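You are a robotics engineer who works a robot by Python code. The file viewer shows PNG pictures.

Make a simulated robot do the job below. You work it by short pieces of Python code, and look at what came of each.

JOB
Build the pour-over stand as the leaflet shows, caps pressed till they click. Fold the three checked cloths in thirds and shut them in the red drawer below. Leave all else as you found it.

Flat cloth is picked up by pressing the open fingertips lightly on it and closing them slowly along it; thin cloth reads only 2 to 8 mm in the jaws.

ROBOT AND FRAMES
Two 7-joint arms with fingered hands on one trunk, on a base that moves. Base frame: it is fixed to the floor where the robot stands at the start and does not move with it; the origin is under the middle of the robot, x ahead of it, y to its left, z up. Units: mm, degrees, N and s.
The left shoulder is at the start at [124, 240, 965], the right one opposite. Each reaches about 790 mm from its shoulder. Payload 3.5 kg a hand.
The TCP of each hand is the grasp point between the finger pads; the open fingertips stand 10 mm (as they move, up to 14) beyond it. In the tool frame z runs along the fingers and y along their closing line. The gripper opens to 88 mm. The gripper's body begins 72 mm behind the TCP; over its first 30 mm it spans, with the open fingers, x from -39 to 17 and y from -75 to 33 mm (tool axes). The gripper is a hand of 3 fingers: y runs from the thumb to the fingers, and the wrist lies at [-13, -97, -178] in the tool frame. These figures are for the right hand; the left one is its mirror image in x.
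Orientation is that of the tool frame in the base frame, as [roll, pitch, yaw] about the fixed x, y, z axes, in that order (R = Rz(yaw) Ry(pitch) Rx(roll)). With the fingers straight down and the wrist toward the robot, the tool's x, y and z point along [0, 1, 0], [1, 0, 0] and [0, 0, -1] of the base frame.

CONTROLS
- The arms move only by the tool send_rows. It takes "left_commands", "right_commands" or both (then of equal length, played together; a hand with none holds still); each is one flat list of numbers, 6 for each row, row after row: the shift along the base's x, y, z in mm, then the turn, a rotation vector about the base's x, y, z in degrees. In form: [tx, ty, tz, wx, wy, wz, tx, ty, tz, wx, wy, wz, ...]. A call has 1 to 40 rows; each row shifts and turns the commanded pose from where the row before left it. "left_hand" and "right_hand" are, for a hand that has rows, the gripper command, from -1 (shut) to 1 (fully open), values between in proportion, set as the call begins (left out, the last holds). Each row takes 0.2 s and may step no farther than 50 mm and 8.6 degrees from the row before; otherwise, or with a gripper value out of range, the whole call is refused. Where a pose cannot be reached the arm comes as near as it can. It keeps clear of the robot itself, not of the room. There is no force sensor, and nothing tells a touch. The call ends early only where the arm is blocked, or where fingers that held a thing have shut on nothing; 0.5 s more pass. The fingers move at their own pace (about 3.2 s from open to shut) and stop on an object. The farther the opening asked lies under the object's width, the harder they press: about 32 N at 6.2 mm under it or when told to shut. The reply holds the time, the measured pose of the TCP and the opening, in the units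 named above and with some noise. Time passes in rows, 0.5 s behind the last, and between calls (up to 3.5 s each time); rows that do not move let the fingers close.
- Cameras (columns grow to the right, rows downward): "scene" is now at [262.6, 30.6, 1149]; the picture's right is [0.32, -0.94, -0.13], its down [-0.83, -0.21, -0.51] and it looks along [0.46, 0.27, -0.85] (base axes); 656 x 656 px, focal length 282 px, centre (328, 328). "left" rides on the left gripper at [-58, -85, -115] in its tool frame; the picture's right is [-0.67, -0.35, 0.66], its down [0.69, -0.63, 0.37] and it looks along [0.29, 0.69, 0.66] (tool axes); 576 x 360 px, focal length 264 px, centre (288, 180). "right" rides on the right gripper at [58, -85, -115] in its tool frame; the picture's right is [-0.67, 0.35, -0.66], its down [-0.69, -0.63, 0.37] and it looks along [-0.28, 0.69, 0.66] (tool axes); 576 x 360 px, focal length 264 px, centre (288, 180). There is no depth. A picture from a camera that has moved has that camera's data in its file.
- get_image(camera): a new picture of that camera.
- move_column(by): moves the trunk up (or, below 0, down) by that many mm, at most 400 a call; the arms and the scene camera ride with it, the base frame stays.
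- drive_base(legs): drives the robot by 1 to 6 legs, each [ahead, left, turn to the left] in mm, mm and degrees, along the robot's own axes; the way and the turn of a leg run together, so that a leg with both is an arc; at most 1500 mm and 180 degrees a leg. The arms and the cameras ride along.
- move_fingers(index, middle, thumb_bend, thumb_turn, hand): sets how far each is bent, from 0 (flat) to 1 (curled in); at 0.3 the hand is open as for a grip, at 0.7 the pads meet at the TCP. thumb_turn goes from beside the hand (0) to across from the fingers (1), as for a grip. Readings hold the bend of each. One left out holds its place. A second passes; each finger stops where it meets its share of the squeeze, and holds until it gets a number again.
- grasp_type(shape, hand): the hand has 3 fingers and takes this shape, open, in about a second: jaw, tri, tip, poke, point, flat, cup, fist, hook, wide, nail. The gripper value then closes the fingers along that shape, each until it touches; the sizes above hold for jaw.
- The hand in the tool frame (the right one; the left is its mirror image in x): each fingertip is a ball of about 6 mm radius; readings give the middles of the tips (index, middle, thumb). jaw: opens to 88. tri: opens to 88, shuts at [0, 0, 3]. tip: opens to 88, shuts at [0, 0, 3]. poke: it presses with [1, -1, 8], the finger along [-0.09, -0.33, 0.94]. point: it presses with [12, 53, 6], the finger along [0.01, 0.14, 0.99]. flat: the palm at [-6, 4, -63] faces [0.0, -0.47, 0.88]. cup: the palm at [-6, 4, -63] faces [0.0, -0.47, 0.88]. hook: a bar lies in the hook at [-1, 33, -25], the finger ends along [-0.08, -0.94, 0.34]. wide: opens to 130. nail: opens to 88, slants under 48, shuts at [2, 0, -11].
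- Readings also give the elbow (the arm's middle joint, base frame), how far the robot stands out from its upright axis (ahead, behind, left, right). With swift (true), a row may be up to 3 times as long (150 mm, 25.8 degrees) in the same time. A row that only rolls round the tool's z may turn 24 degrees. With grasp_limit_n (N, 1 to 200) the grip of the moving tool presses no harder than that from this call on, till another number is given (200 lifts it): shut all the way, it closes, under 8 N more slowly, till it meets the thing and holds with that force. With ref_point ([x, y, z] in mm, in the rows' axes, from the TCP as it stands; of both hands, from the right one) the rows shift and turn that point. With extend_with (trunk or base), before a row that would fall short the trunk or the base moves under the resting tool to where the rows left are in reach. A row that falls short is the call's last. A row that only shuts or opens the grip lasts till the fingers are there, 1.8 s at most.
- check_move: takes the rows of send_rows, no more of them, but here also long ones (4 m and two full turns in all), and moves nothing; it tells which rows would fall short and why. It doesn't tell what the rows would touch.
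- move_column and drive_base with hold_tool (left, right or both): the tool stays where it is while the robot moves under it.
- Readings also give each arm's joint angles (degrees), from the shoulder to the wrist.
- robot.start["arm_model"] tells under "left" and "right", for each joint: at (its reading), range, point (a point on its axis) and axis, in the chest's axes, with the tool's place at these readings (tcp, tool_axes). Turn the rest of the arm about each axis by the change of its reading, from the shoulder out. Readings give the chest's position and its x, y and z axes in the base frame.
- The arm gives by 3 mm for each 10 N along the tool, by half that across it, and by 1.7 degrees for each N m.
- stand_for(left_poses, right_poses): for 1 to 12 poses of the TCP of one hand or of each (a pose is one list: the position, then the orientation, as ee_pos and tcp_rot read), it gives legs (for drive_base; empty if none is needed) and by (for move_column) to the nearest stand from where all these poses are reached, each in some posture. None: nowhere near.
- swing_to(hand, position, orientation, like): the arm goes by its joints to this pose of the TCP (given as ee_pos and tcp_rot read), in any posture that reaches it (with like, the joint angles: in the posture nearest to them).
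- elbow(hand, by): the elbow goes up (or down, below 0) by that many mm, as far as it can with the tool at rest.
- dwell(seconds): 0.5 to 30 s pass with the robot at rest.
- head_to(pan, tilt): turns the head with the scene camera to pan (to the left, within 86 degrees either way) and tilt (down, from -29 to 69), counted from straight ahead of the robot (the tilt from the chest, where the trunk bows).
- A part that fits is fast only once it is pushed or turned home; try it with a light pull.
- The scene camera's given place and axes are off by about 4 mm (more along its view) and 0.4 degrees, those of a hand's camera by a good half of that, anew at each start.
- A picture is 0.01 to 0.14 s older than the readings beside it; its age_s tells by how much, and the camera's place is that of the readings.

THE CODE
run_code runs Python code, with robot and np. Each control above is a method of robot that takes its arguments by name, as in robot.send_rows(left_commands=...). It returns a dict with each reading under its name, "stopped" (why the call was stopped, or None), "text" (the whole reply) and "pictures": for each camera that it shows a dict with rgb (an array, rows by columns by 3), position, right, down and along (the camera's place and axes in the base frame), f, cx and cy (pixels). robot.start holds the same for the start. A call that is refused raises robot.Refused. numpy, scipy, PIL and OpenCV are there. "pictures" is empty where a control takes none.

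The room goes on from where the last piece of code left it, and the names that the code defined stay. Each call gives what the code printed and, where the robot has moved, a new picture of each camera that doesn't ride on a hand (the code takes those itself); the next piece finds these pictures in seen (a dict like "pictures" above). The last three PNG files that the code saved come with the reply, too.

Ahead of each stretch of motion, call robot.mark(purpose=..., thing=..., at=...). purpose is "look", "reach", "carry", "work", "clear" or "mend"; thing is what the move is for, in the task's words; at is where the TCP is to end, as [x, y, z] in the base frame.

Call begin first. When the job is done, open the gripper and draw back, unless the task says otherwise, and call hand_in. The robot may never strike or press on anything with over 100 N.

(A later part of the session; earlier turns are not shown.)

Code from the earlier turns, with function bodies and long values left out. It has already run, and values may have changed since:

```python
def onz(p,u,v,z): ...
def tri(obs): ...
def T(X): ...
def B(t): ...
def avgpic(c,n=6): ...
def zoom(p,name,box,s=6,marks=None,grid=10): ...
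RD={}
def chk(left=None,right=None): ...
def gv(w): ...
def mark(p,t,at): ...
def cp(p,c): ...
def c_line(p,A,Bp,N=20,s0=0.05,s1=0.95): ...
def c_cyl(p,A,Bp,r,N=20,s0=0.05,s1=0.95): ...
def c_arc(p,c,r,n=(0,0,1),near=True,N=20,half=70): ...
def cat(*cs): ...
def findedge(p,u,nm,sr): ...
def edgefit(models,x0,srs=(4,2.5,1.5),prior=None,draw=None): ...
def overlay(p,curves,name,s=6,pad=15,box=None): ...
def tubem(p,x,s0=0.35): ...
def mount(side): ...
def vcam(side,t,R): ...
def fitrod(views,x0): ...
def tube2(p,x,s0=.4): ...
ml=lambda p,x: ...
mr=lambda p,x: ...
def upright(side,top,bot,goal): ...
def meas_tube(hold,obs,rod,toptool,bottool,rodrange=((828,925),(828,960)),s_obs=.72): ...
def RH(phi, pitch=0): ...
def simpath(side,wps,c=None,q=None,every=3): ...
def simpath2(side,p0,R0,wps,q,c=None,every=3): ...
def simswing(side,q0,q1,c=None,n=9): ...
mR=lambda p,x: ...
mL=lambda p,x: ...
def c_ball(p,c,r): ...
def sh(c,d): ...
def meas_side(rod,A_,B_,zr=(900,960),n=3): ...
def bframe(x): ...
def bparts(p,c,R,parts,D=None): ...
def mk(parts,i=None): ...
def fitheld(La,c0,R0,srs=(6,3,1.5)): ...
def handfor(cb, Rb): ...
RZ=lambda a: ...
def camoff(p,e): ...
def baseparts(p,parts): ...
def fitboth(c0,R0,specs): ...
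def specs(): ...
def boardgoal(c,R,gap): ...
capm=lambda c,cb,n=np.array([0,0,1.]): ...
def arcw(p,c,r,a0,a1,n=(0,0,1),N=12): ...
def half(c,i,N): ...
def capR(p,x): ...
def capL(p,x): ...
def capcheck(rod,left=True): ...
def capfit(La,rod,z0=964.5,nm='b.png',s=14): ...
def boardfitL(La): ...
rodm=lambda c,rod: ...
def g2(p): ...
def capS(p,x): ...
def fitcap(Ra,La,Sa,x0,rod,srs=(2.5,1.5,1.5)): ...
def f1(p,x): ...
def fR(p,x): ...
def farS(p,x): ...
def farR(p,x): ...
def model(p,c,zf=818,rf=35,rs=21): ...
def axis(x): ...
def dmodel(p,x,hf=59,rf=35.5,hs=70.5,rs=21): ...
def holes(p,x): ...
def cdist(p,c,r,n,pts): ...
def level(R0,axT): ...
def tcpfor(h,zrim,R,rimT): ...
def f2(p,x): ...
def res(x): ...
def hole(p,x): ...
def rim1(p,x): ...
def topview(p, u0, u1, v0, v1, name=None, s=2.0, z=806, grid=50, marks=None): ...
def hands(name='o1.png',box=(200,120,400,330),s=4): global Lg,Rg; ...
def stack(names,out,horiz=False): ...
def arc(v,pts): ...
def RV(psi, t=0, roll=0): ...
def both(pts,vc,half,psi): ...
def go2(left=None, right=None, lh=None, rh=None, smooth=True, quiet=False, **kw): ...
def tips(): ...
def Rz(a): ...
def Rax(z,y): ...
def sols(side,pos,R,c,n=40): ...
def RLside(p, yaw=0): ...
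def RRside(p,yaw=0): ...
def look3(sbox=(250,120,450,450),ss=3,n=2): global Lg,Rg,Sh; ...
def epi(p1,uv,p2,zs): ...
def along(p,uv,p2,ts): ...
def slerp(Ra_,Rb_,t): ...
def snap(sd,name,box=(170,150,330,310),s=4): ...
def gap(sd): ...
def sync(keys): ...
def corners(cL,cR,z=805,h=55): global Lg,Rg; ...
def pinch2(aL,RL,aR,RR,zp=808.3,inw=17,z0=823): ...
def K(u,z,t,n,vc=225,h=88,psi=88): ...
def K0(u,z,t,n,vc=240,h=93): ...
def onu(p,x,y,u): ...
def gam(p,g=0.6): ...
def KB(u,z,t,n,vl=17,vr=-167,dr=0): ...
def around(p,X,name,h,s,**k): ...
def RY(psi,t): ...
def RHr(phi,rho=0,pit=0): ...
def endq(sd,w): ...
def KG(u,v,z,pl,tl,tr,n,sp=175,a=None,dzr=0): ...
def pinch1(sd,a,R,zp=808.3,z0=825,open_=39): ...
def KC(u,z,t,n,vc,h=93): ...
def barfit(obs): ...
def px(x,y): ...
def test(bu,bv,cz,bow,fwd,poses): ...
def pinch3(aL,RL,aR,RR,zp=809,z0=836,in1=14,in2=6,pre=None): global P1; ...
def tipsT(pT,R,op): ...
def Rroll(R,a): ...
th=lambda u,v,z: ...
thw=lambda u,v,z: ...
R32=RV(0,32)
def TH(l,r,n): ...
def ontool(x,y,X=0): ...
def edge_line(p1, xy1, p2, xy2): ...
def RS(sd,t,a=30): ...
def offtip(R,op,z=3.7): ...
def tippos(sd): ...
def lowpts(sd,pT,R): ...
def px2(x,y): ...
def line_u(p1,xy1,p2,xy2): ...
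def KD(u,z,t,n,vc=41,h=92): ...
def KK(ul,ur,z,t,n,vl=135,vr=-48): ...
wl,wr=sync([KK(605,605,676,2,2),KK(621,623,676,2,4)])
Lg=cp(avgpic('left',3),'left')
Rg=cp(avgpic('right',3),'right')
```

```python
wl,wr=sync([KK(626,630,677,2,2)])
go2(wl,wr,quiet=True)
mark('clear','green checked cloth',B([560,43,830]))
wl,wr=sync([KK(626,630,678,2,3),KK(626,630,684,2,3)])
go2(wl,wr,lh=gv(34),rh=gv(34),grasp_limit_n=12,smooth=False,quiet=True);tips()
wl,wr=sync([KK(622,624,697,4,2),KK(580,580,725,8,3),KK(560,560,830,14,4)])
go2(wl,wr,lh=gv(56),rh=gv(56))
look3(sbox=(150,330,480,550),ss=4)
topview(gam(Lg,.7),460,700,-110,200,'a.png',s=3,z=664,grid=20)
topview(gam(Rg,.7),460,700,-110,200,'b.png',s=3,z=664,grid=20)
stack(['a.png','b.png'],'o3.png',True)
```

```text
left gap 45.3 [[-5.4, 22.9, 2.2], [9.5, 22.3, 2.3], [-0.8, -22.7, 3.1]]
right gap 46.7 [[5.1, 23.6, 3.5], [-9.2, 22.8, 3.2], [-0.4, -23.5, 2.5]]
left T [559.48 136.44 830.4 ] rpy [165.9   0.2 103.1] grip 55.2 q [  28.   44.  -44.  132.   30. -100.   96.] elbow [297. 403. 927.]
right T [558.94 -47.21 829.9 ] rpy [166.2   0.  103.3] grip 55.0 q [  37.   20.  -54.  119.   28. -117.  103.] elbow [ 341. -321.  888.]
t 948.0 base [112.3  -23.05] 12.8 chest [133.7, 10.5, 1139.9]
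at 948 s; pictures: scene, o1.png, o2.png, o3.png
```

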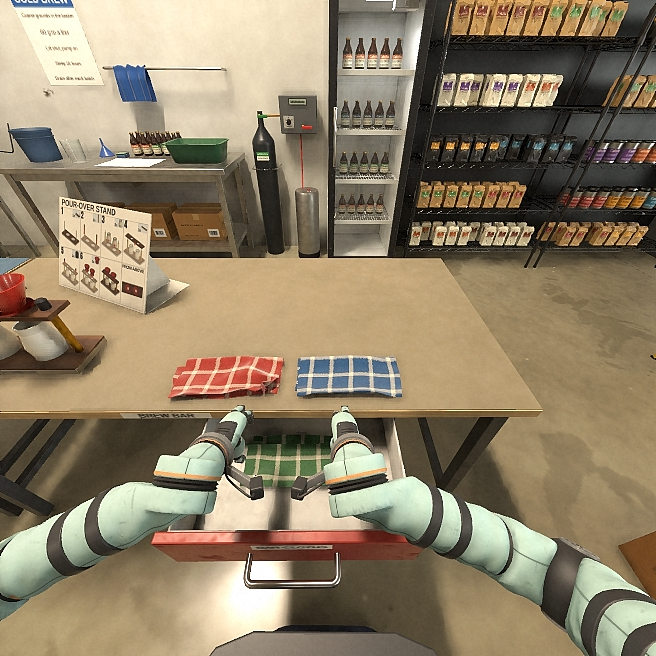

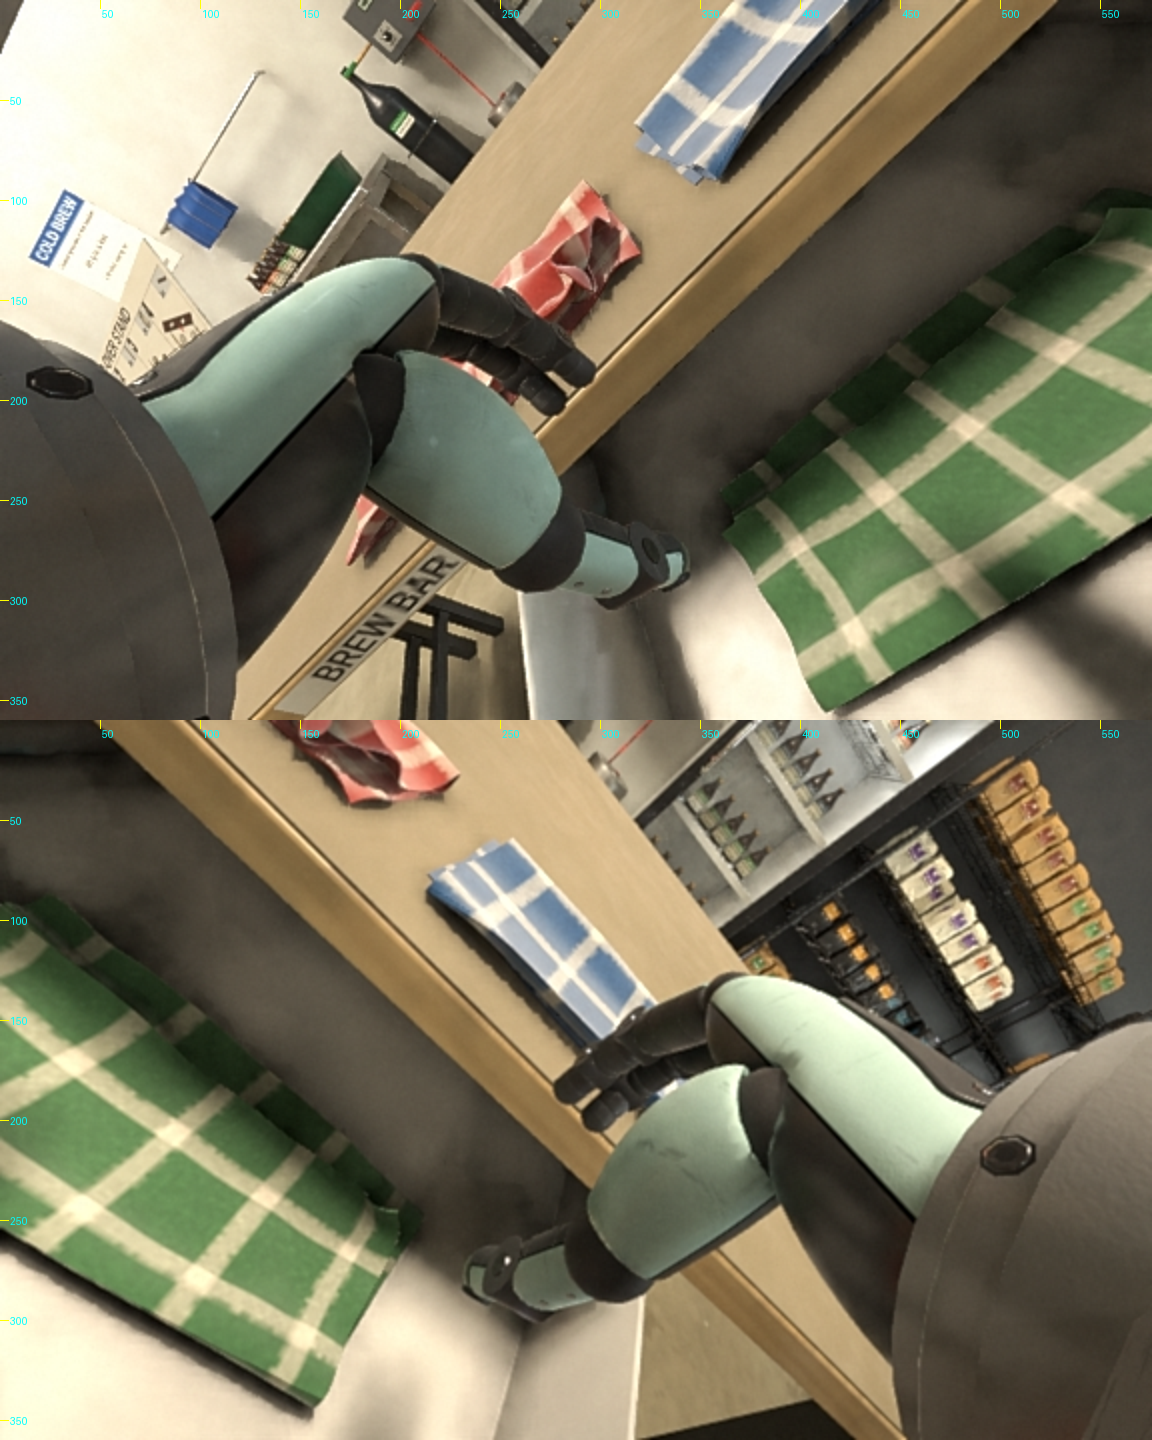

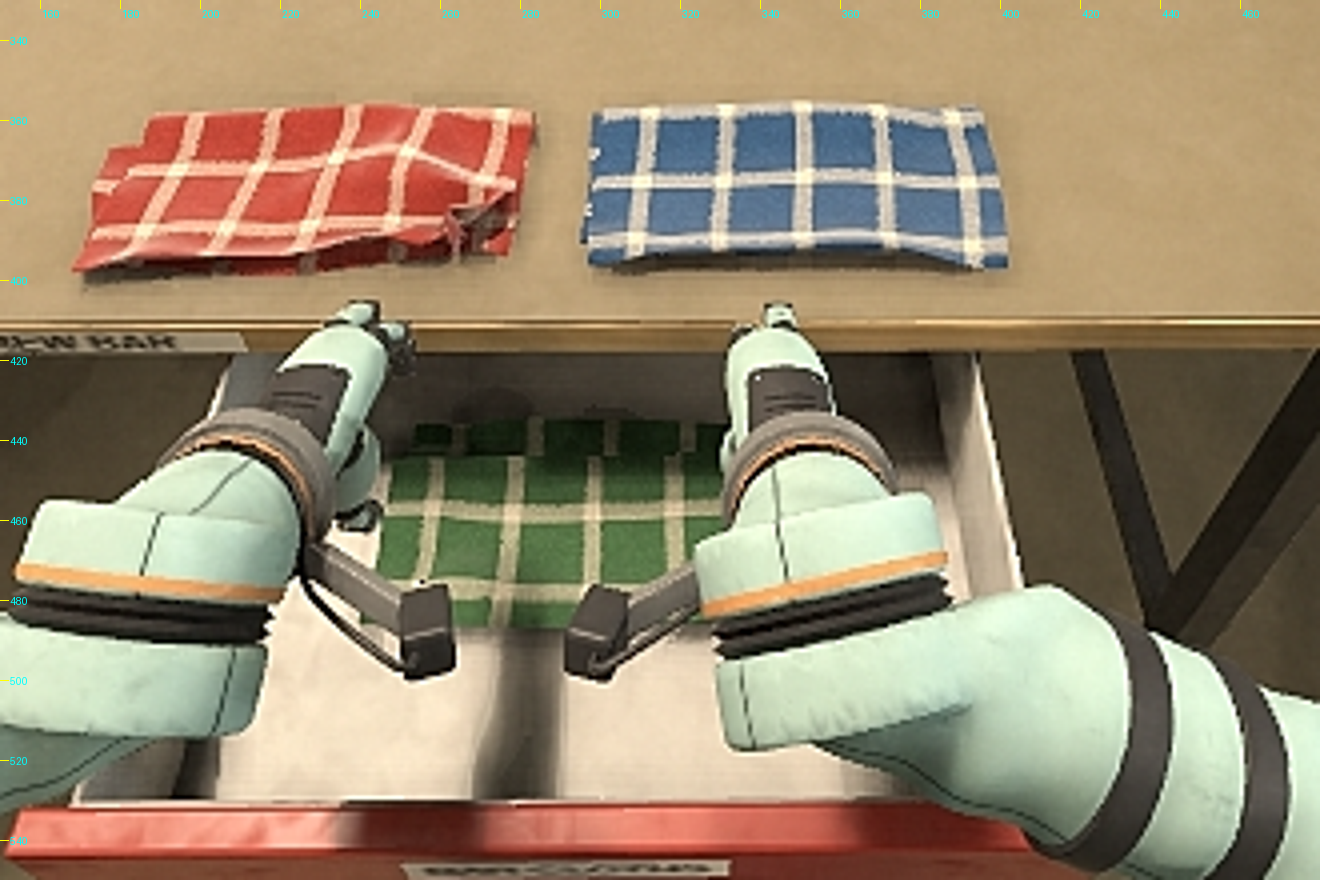

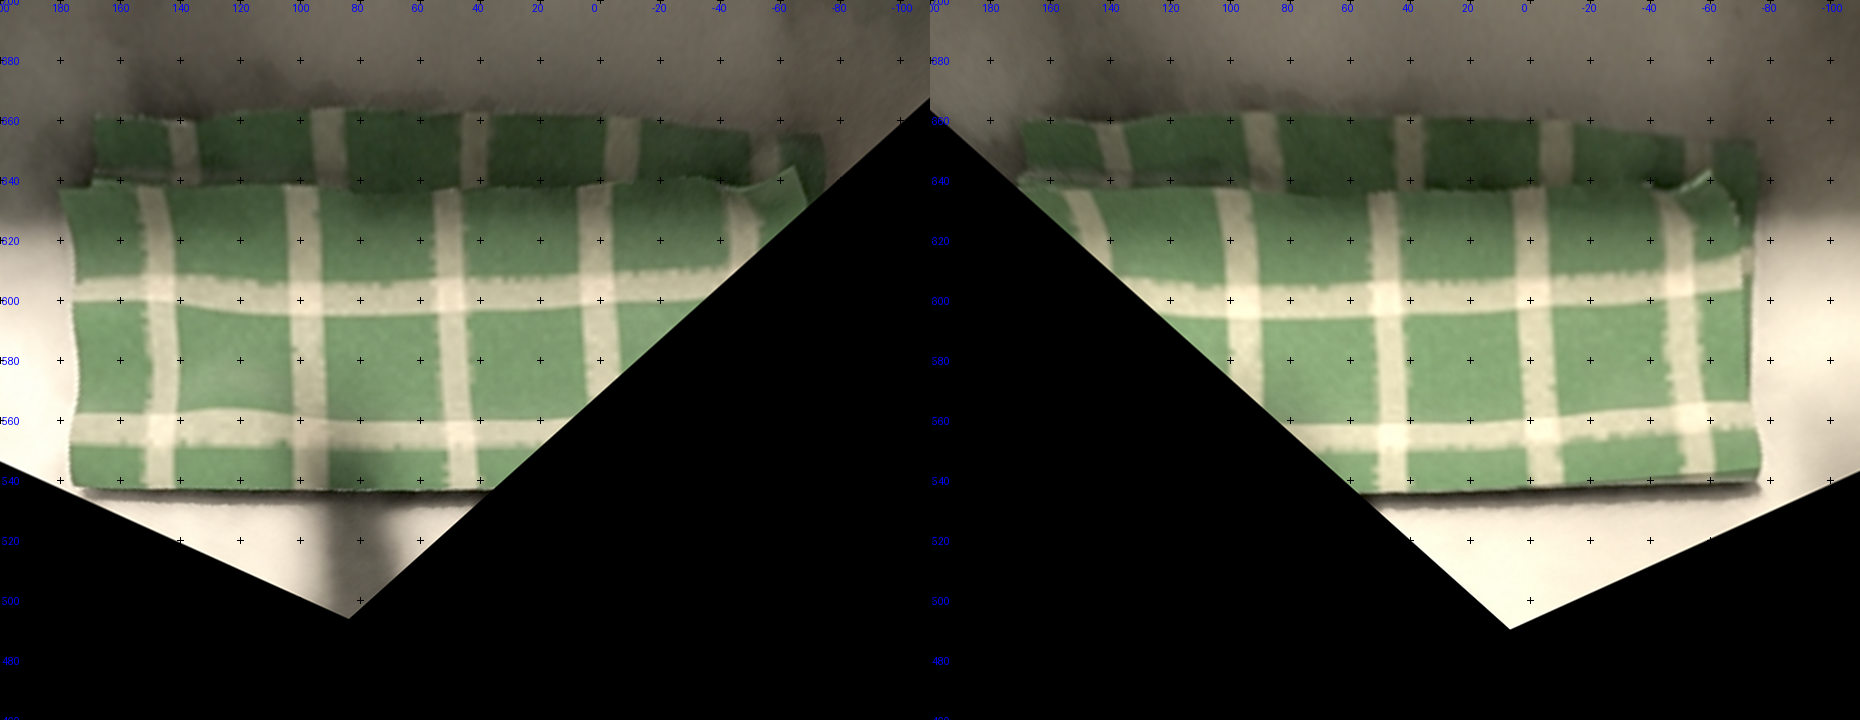

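```python
Lg=cp(avgpic('left',6),'left');Rg=cp(avgpic('right',6),'right');Sh=cp(avgpic('scene',6),'scene')
zoom(Lg,'a.png',(235,0,435,150),6,grid=20);zoom(gam(Rg,.8),'b.png',(130,0,330,170),6,grid=20);stack(['a.png','b.png'],'o1.png')
topview(Sh,640,840,-230,380,'o2.png',s=3,z=806,grid=20)
```

```text
at 948 s; pictures: o1.png, o2.png
```

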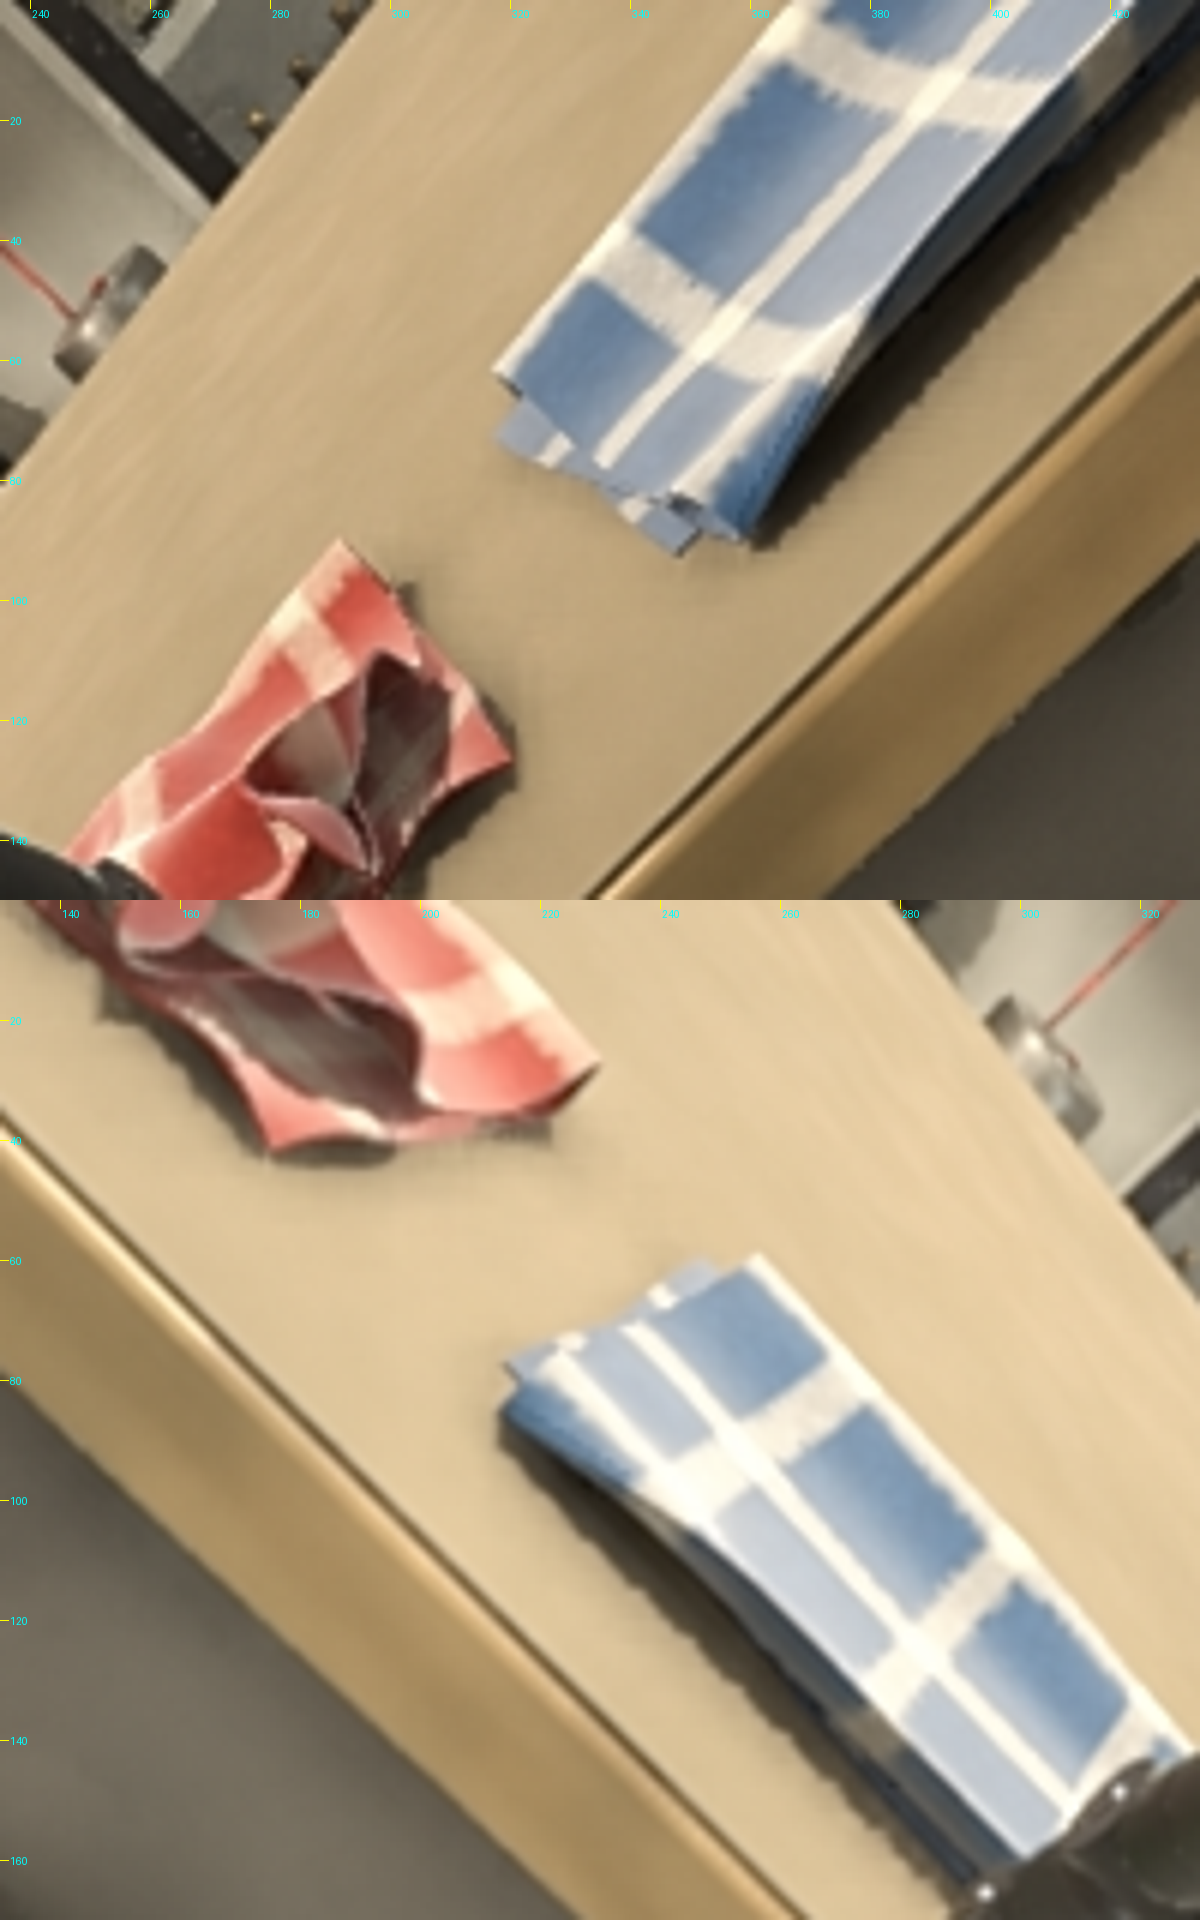

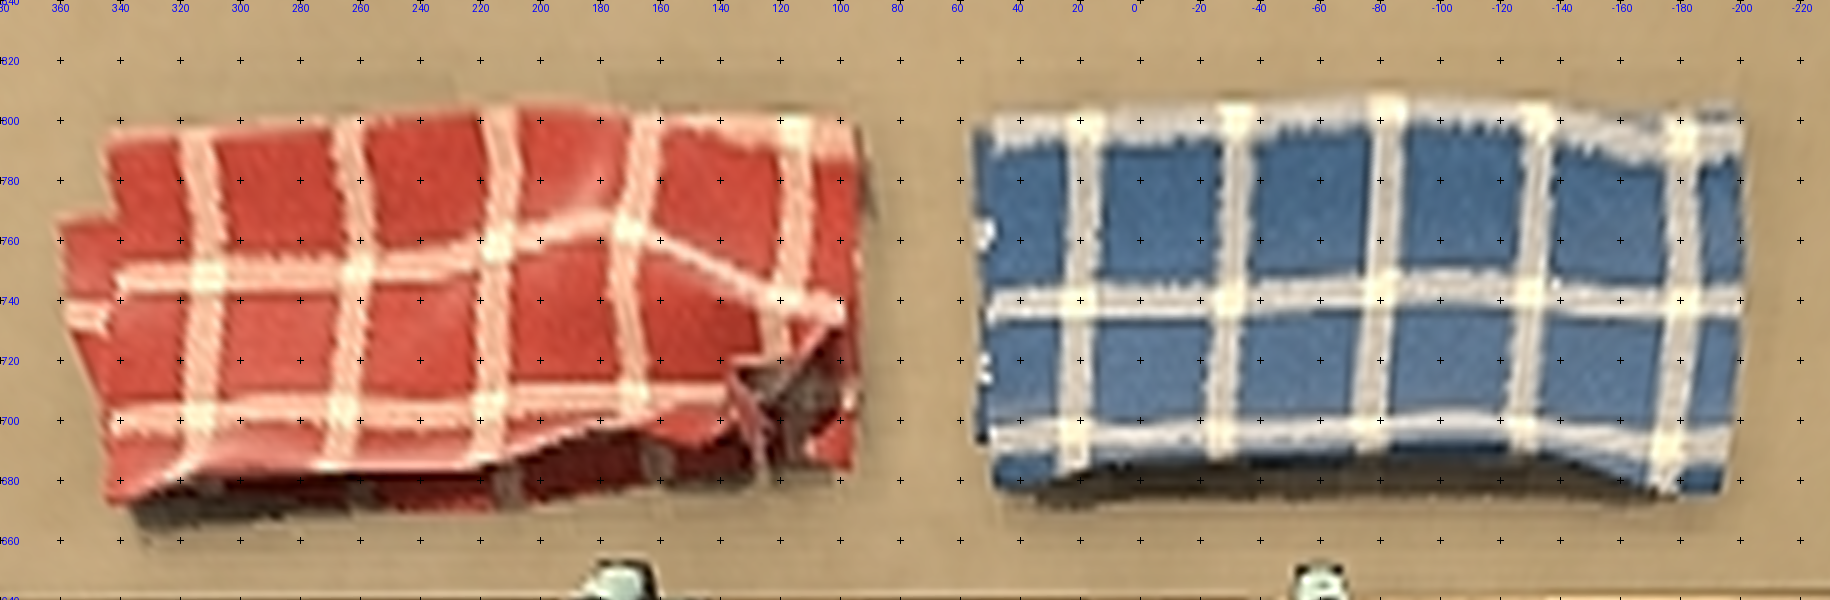

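```python
for nm,o in dict(bottom=[(Lg,348,92.3),(Rg,213.8,77.5)],crease=[(Lg,359.3,90),(Rg,213.5,85)],inner=[(Lg,317.3,72.5),(Rg,247,60)],loop=[(Lg,317.3,61.7),(Rg,256,58.8)]).items():
    X,e=tri(o);print(nm,T(X),e,T(onz(Lg,o[0][1],o[0][2],803)).round(0))
for nm,o in dict(red_bottomR=[(Lg,320.3,126.5),(Rg,175.5,41)],red_loopR=[(Lg,291.7,90),(Rg,230,27.5)]).items():
    X,e=tri(o);print(nm,T(X),e)
topview(gam(Rg,.7),640,760,-120,80,'o1.png',s=6,z=802,grid=20)
```

```text
bottom [703.03  55.16 798.26] [[0.5, 0.5], [0.5, -0.5]] [695.  56. 803.]
crease [686.17  48.24 800.19] [[0.1, 0.1], [0.1, -0.1]] [681.  49. 803.]
inner [805.23  56.19 801.24] [[0.4, 0.4], [0.4, -0.4]] [802.  56. 803.]
loop [795.77  48.06 814.06] [[0.3, 0.3], [0.2, -0.3]] [833.  45. 803.]
red_bottomR [691.74  97.29 800.37] [[0.2, 0.2], [0.2, -0.2]]
red_loopR [799.7   94.69 813.82] [[0.3, 0.3], [0.3, -0.3]]
at 948 s; pictures: o1.png
```

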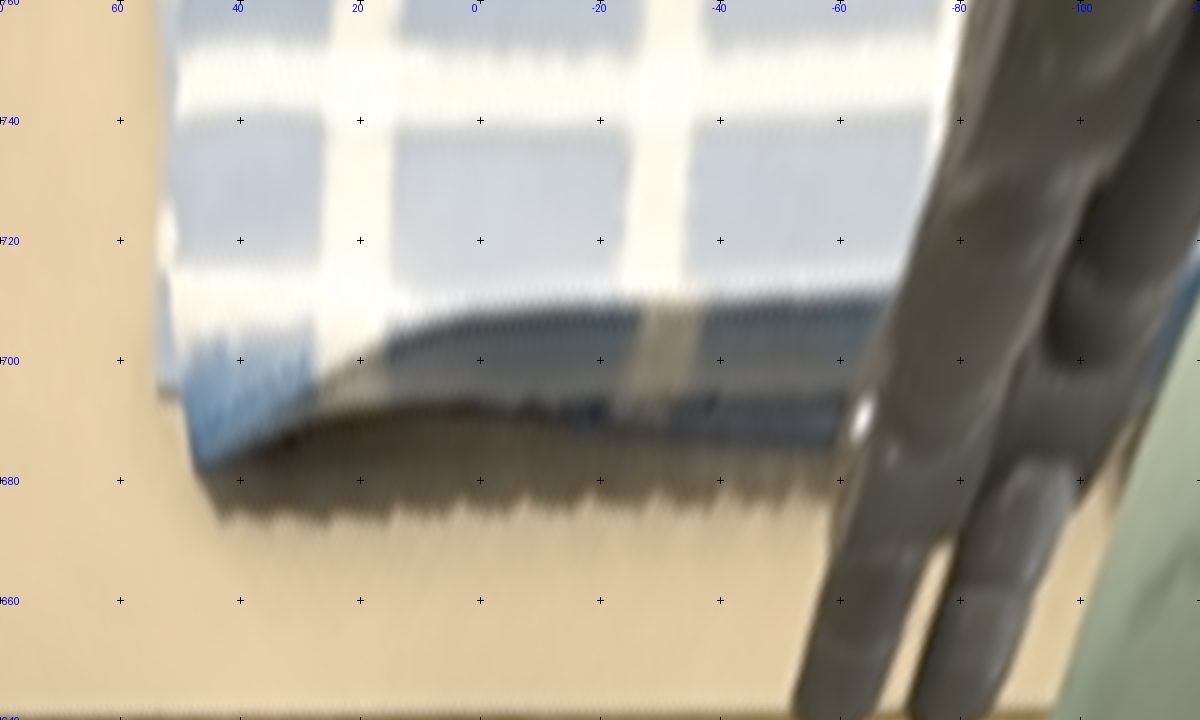

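```python
R46=RV(0,46);o46=offtip(R46,72);print(o46)
def SC(l,r,n): return (np.array(l)-o46,R46,np.array(r)-o46,R46,n)
offt=offtip(R32,56,3.5)
mark('reach','blue checked cloth',B(np.array([742,-74,808])-offt))
wl,wr=sync([([610,90,885],RV(0,24),[610,-98,885],RV(0,24),3),TH([720,30,855],[710,-162,855],4),TH([748,22,832],[735,-170,832],2),TH([748,22,814],[735,-170,814],2),TH([748,22,807.7],[735,-170,807.7],2),TH([674,22,807.7],[678,-170,807.7],7)])
t=chk(wl,wr)
if 'every row' in t:
    go2(wl[:11],wr[:11],quiet=True)
    mark('carry','blue checked cloth',B(np.array([676,-74,808])-offt))
    r=go2(wl[11:],wr[11:])
    mark('reach','blue checked cloth',B(np.array([595,-74,785])-o46))
    wl,wr=sync([TH([674,22,840],[678,-170,840],2),SC([595,20,830],[595,-168,830],4),SC([590,19,790],[590,-167,790],3)])
    t=chk(wl,wr)
    if 'every row' in t and not r['stopped']:
        go2(wl,wr,lh=gv(72),rh=gv(72))
        look3(sbox=(250,350,450,480),ss=6)
```

```text
[-26.51  -0.   -32.78]
20 every row is in reach
left fingertips at the last pose, as now bent (base frame): [[708.0, 182.0, 844.0], [705.0, 195.0, 844.0], [651.0, 174.0, 808.0]]
right fingertips at the last pose, as now bent (base frame): [[754.0, 6.0, 844.0], [757.0, -7.0, 845.0], [698.0, -12.0, 809.0]]
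left T [700.6  22.8 831.1] rpy [148.    0.3 103.1] grip 56.8 q [ 48.  25. -56.  97.   4. -83. 101.] elbow [390. 291. 927.]
right T [ 703.55 -169.68  829.8 ] rpy [147.9   0.1 103.1] grip 56.8 q [ 43.  42. -54. 104.   5. -73. 100.] elbow [ 363. -418.  953.]
t 953.4 base [112.3  -23.05] 12.8 chest [134.1, 9.5, 1139.2]
9 every row is in reach
left fingertips at the last pose, as now bent (base frame): [[622.0, 159.0, 843.0], [619.0, 173.0, 843.0], [574.0, 153.0, 794.0]]
right fingertips at the last pose, as now bent (base frame): [[663.0, -11.0, 843.0], [666.0, -25.0, 844.0], [618.0, -27.0, 795.0]]
left T [615.79  20.15 823.  ] rpy [134.    0.3 102.8] grip 72.2 q [ 36.  26. -65. 107. -21. -91. 113.] elbow [333. 309. 890.]
right T [ 615.72 -166.79  822.9 ] rpy [134.   -0.1 103.2] grip 72.7 q [ 29.  43. -59. 116. -23. -80. 114.] elbow [ 295. -436.  919.]
t 956.2 base [112.3  -23.05] 12.8 chest [133.9, 9.4, 1139.5]
at 956 s; pictures: scene, o1.png, o2.png
```

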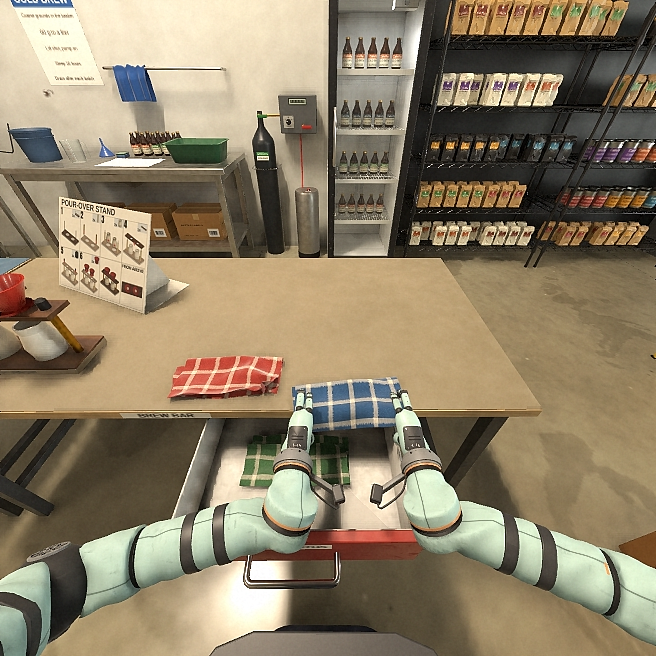

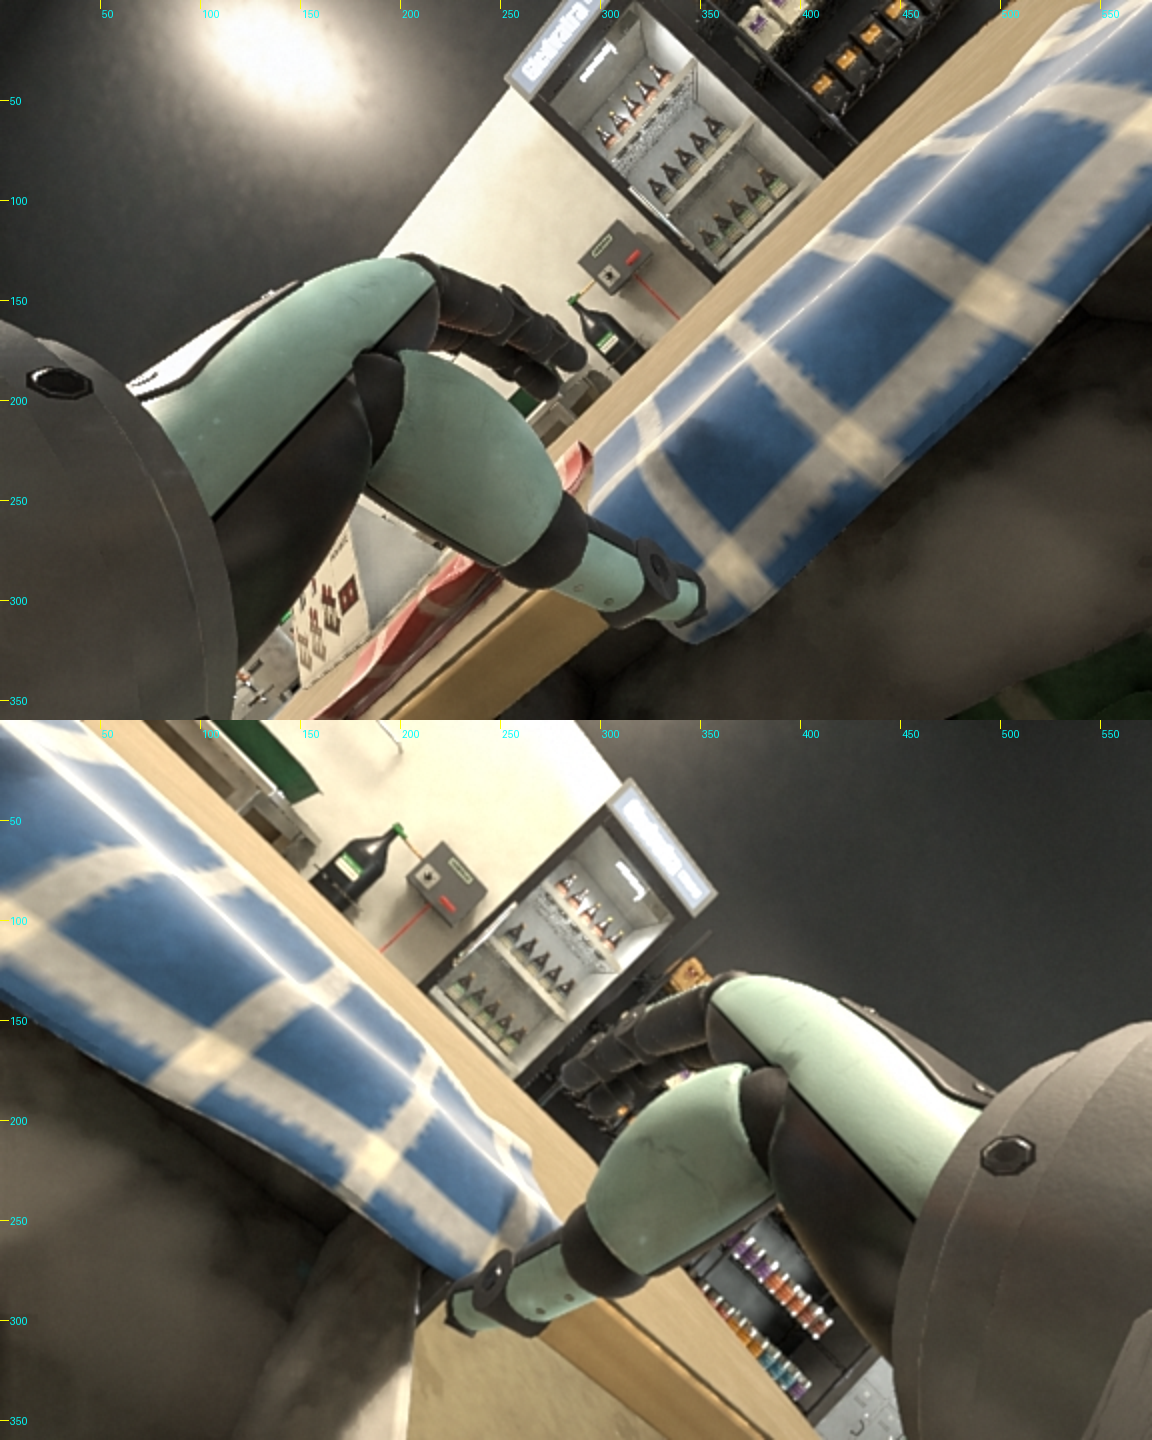

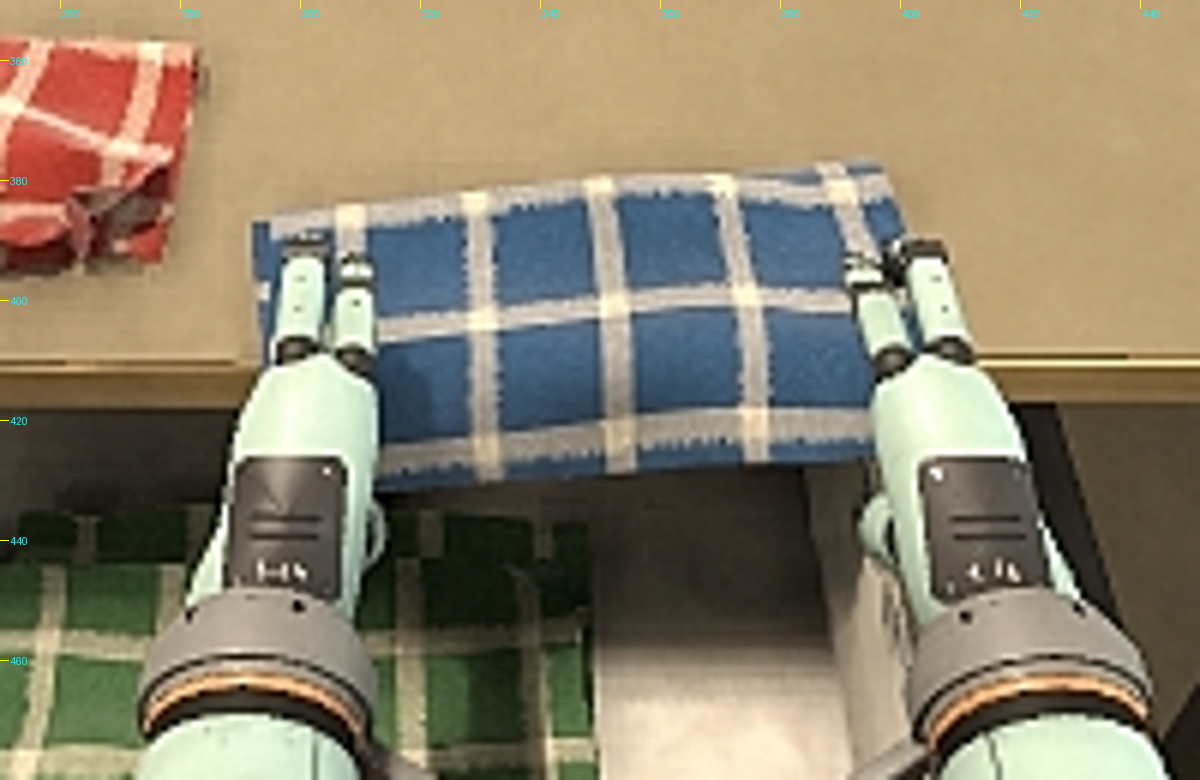

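```python
for nm,o in dict(s2=[(Sh,331.3,430),(Lg,448,235)],s3=[(Sh,353.8,428.5),(Lg,520,172),(Rg,88,193)],s4=[(Sh,376.3,427),(Rg,178,244)]).items():
    X,e=tri(o);print(nm,T(X),e)
for u in(620,628,636): print(u,onu(Lg,381,301,u).round(0),onu(Rg,222,277,u).round(0))
zoom(gam(Lg,.6),'a.png',(280,200,480,340),5,grid=20);zoom(gam(Rg,.6),'b.png',(100,180,300,320),5,grid=20);stack(['a.png','b.png'],'o1.png')
```

```text
s2 [611.6  -31.98 772.35] [[0.5, -0.0], [-1.7, 1.4]]
s3 [618.95 -80.66 770.65] [[-0.3, -1.1], [10.4, -3.3], [-6.2, -3.6]]
s4 [ 614.08 -131.58  780.51] [[0.8, 0.0], [-2.9, -1.9]]
620 [620.  20. 761.] [ 620. -167.  779.]
628 [628.  23. 756.] [ 628. -170.  775.]
636 [636.  26. 752.] [ 636. -173.  772.]
at 956 s; pictures: o1.png
```

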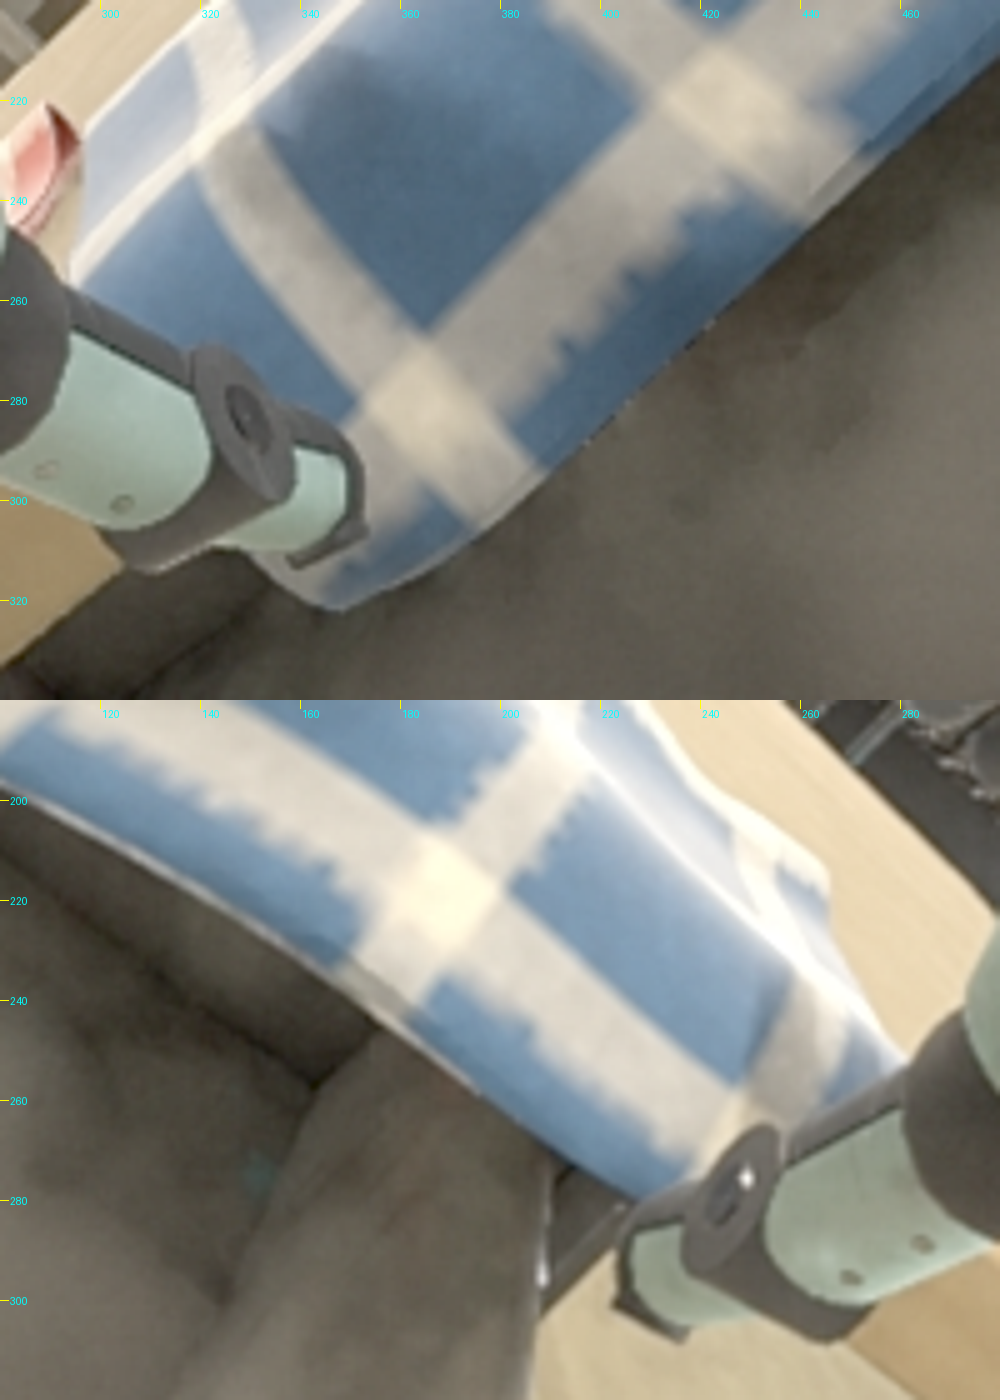

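```python
R42=RV(0,42);R48=RV(0,48);o48=offtip(R48,72);f42=T(R42@np.array([0,42,3.0]));print(o48,f42)
mark('reach','blue checked cloth',B(np.array([638,-74,799])-o48))
P=lambda a:np.array(a,float)
wl,wr=sync([(P([658,18,826])-f42,R42,P([594,-167,782])-o48,R48,3),(P([660,18,808.5])-f42,R42,P([598,-167,775])-o48,R48,3),(P([669,18,808.5])-f42,R42,P([604,-167,770])-o48,R48,2),(P([610,19,760])-o48,R48,P([612,-167,767])-o48,R48,2)])
t=chk(wl,wr)
if 'every row' in t:
    r=go2(wl,wr);print(tippos('left'),tippos('right'))
    Lg=cp(avgpic('left',3),'left');Rg=cp(avgpic('right',3),'right')
    zoom(gam(Lg,.6),'a.png',(280,180,480,340),5,grid=20);zoom(gam(Rg,.6),'b.png',(100,180,300,340),5,grid=20);stack(['a.png','b.png'],'o1.png')
```

```text
[-25.35  -0.   -33.69] [33.22  0.   25.87]
10 every row is in reach
left fingertips at the last pose, as now bent (base frame): [[645.0, 164.0, 823.0], [641.0, 179.0, 823.0], [588.0, 156.0, 760.0]]
right fingertips at the last pose, as now bent (base frame): [[687.0, -6.0, 829.0], [690.0, -19.0, 830.0], [632.0, -24.0, 767.0]]
left T [634.83  20.34 793.9 ] rpy [132.    0.1 103. ] grip 72.5 q [ 37.  25. -67.  98. -27. -86. 119.] elbow [337. 299. 890.]
right T [ 636.36 -166.77  800.4 ] rpy [132.1  -0.2 103.2] grip 72.7 q [ 30.  41. -60. 107. -30. -75. 118.] elbow [ 302. -424.  914.]
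t 959.0 base [112.3  -23.05] 12.8 chest [133.9, 9.4, 1140.1]
[array([665.4,  14.5, 822.8]), array([665.1,  30.9, 822.6]), array([608.9,  20.4, 759.5])] [array([ 667.4, -161.8,  828.7]), array([ 666.6, -176.2,  829.9]), array([ 609.8, -166.4,  766.8])]
at 959 s; pictures: scene, o1.png
```

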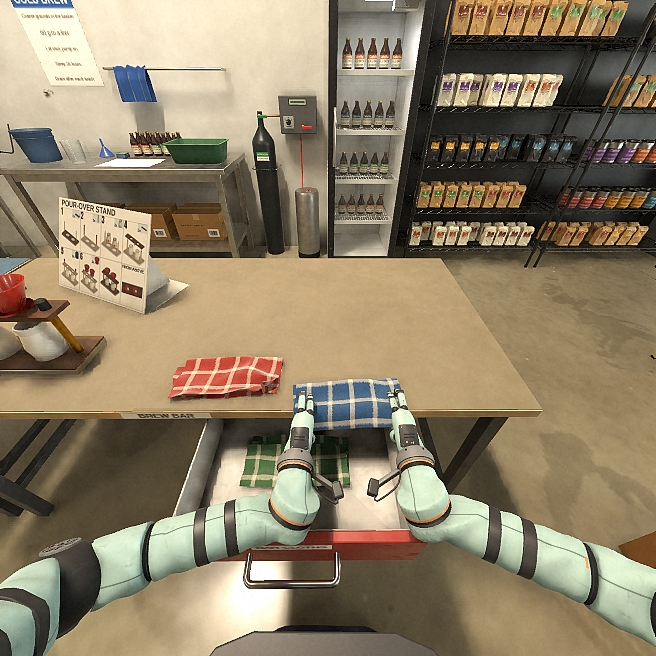

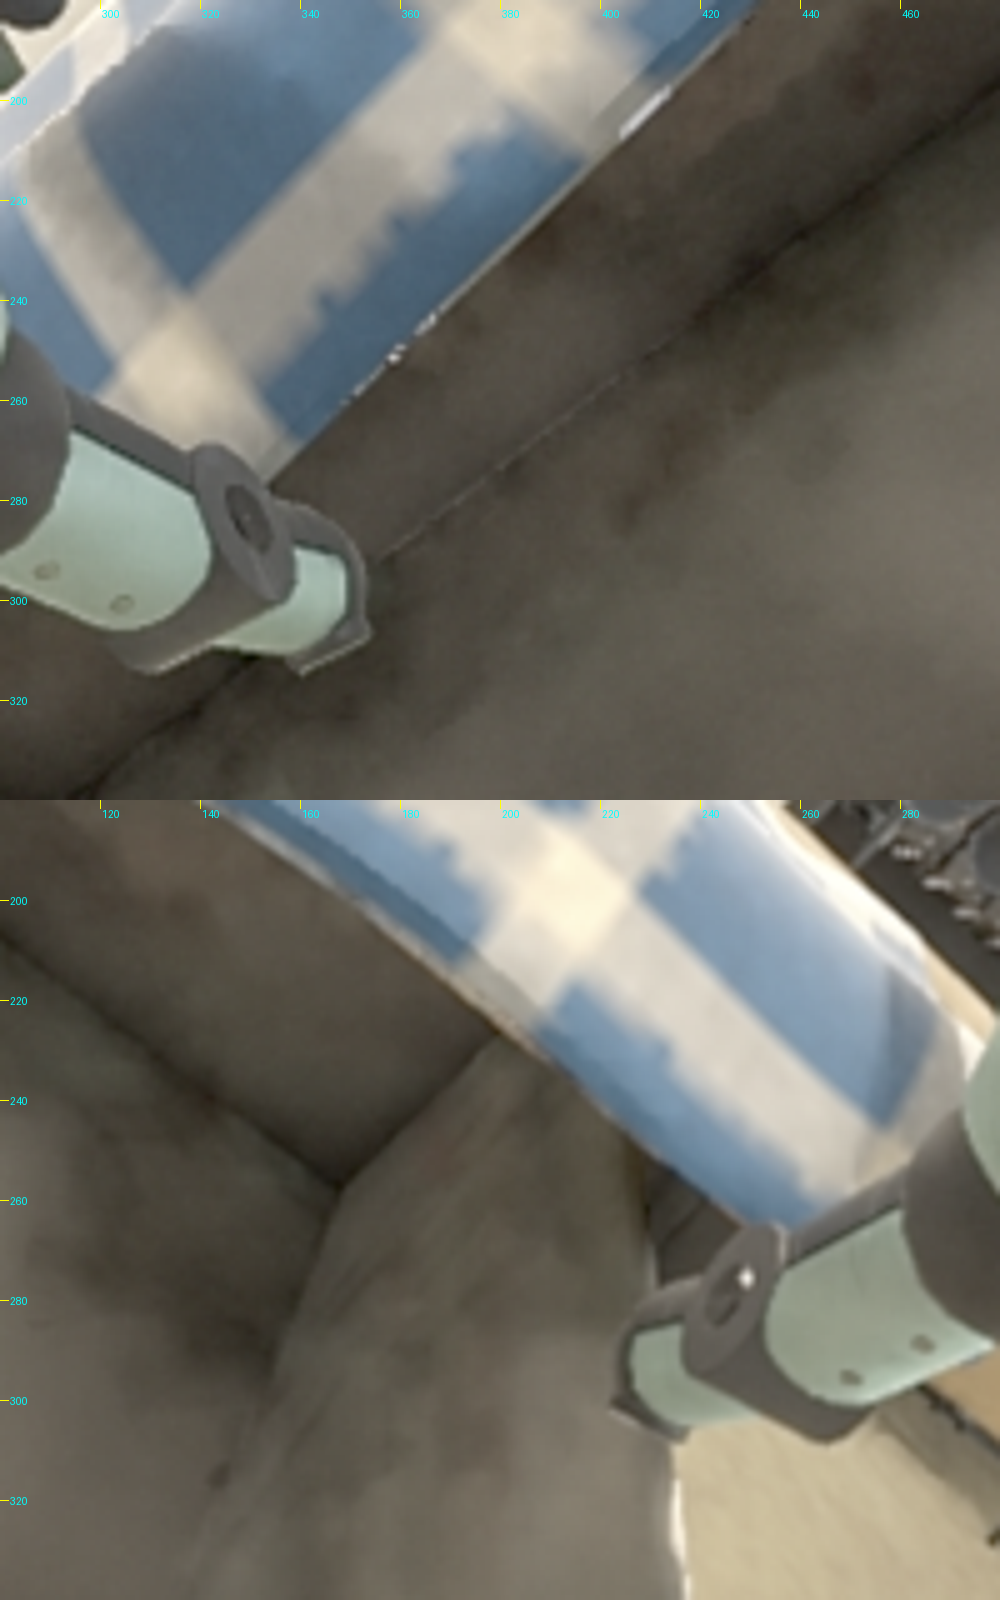

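```python
def S8(l,r,n): return (P(l)-o48,R48,P(r)-o48,R48,n)
wl,wr=sync([S8([627,19,762],[628,-167,768],3),S8([635,19,775],[636.5,-167,777],3),S8([638,19,786],[638.5,-167,786],3),S8([638.5,19,800],[638.5,-167,800],3)])
r=go2(wl,wr);print(tippos('left'),tippos('right'))
Lg=cp(avgpic('left',3),'left');Rg=cp(avgpic('right',3),'right')
zoom(gam(Lg,.6),'a.png',(260,180,460,340),5,grid=20);zoom(gam(Rg,.6),'b.png',(120,180,320,340),5,grid=20);stack(['a.png','b.png'],'o1.png')
```

```text
left T [662.4   19.68 833.5 ] rpy [132.1   0.1 102.9] grip 72.9 q [ 42.  26. -64. 100. -20. -86. 114.] elbow [362. 301. 907.]
right T [ 663.33 -166.48  833.6 ] rpy [132.1  -0.2 103.3] grip 72.7 q [ 35.  42. -58. 109. -23. -75. 114.] elbow [ 324. -426.  928.]
t 962.3 base [112.3  -23.05] 12.8 chest [133.8, 9.4, 1139.7]
[array([693. ,  13.8, 862.3]), array([692.8,  30.2, 862.1]), array([634.9,  20.2, 799.8])] [array([ 694.4, -161.5,  861.9]), array([ 693.6, -175.9,  863.1]), array([ 636.6, -166.7,  800.1])]
at 963 s; pictures: scene, o1.png
```

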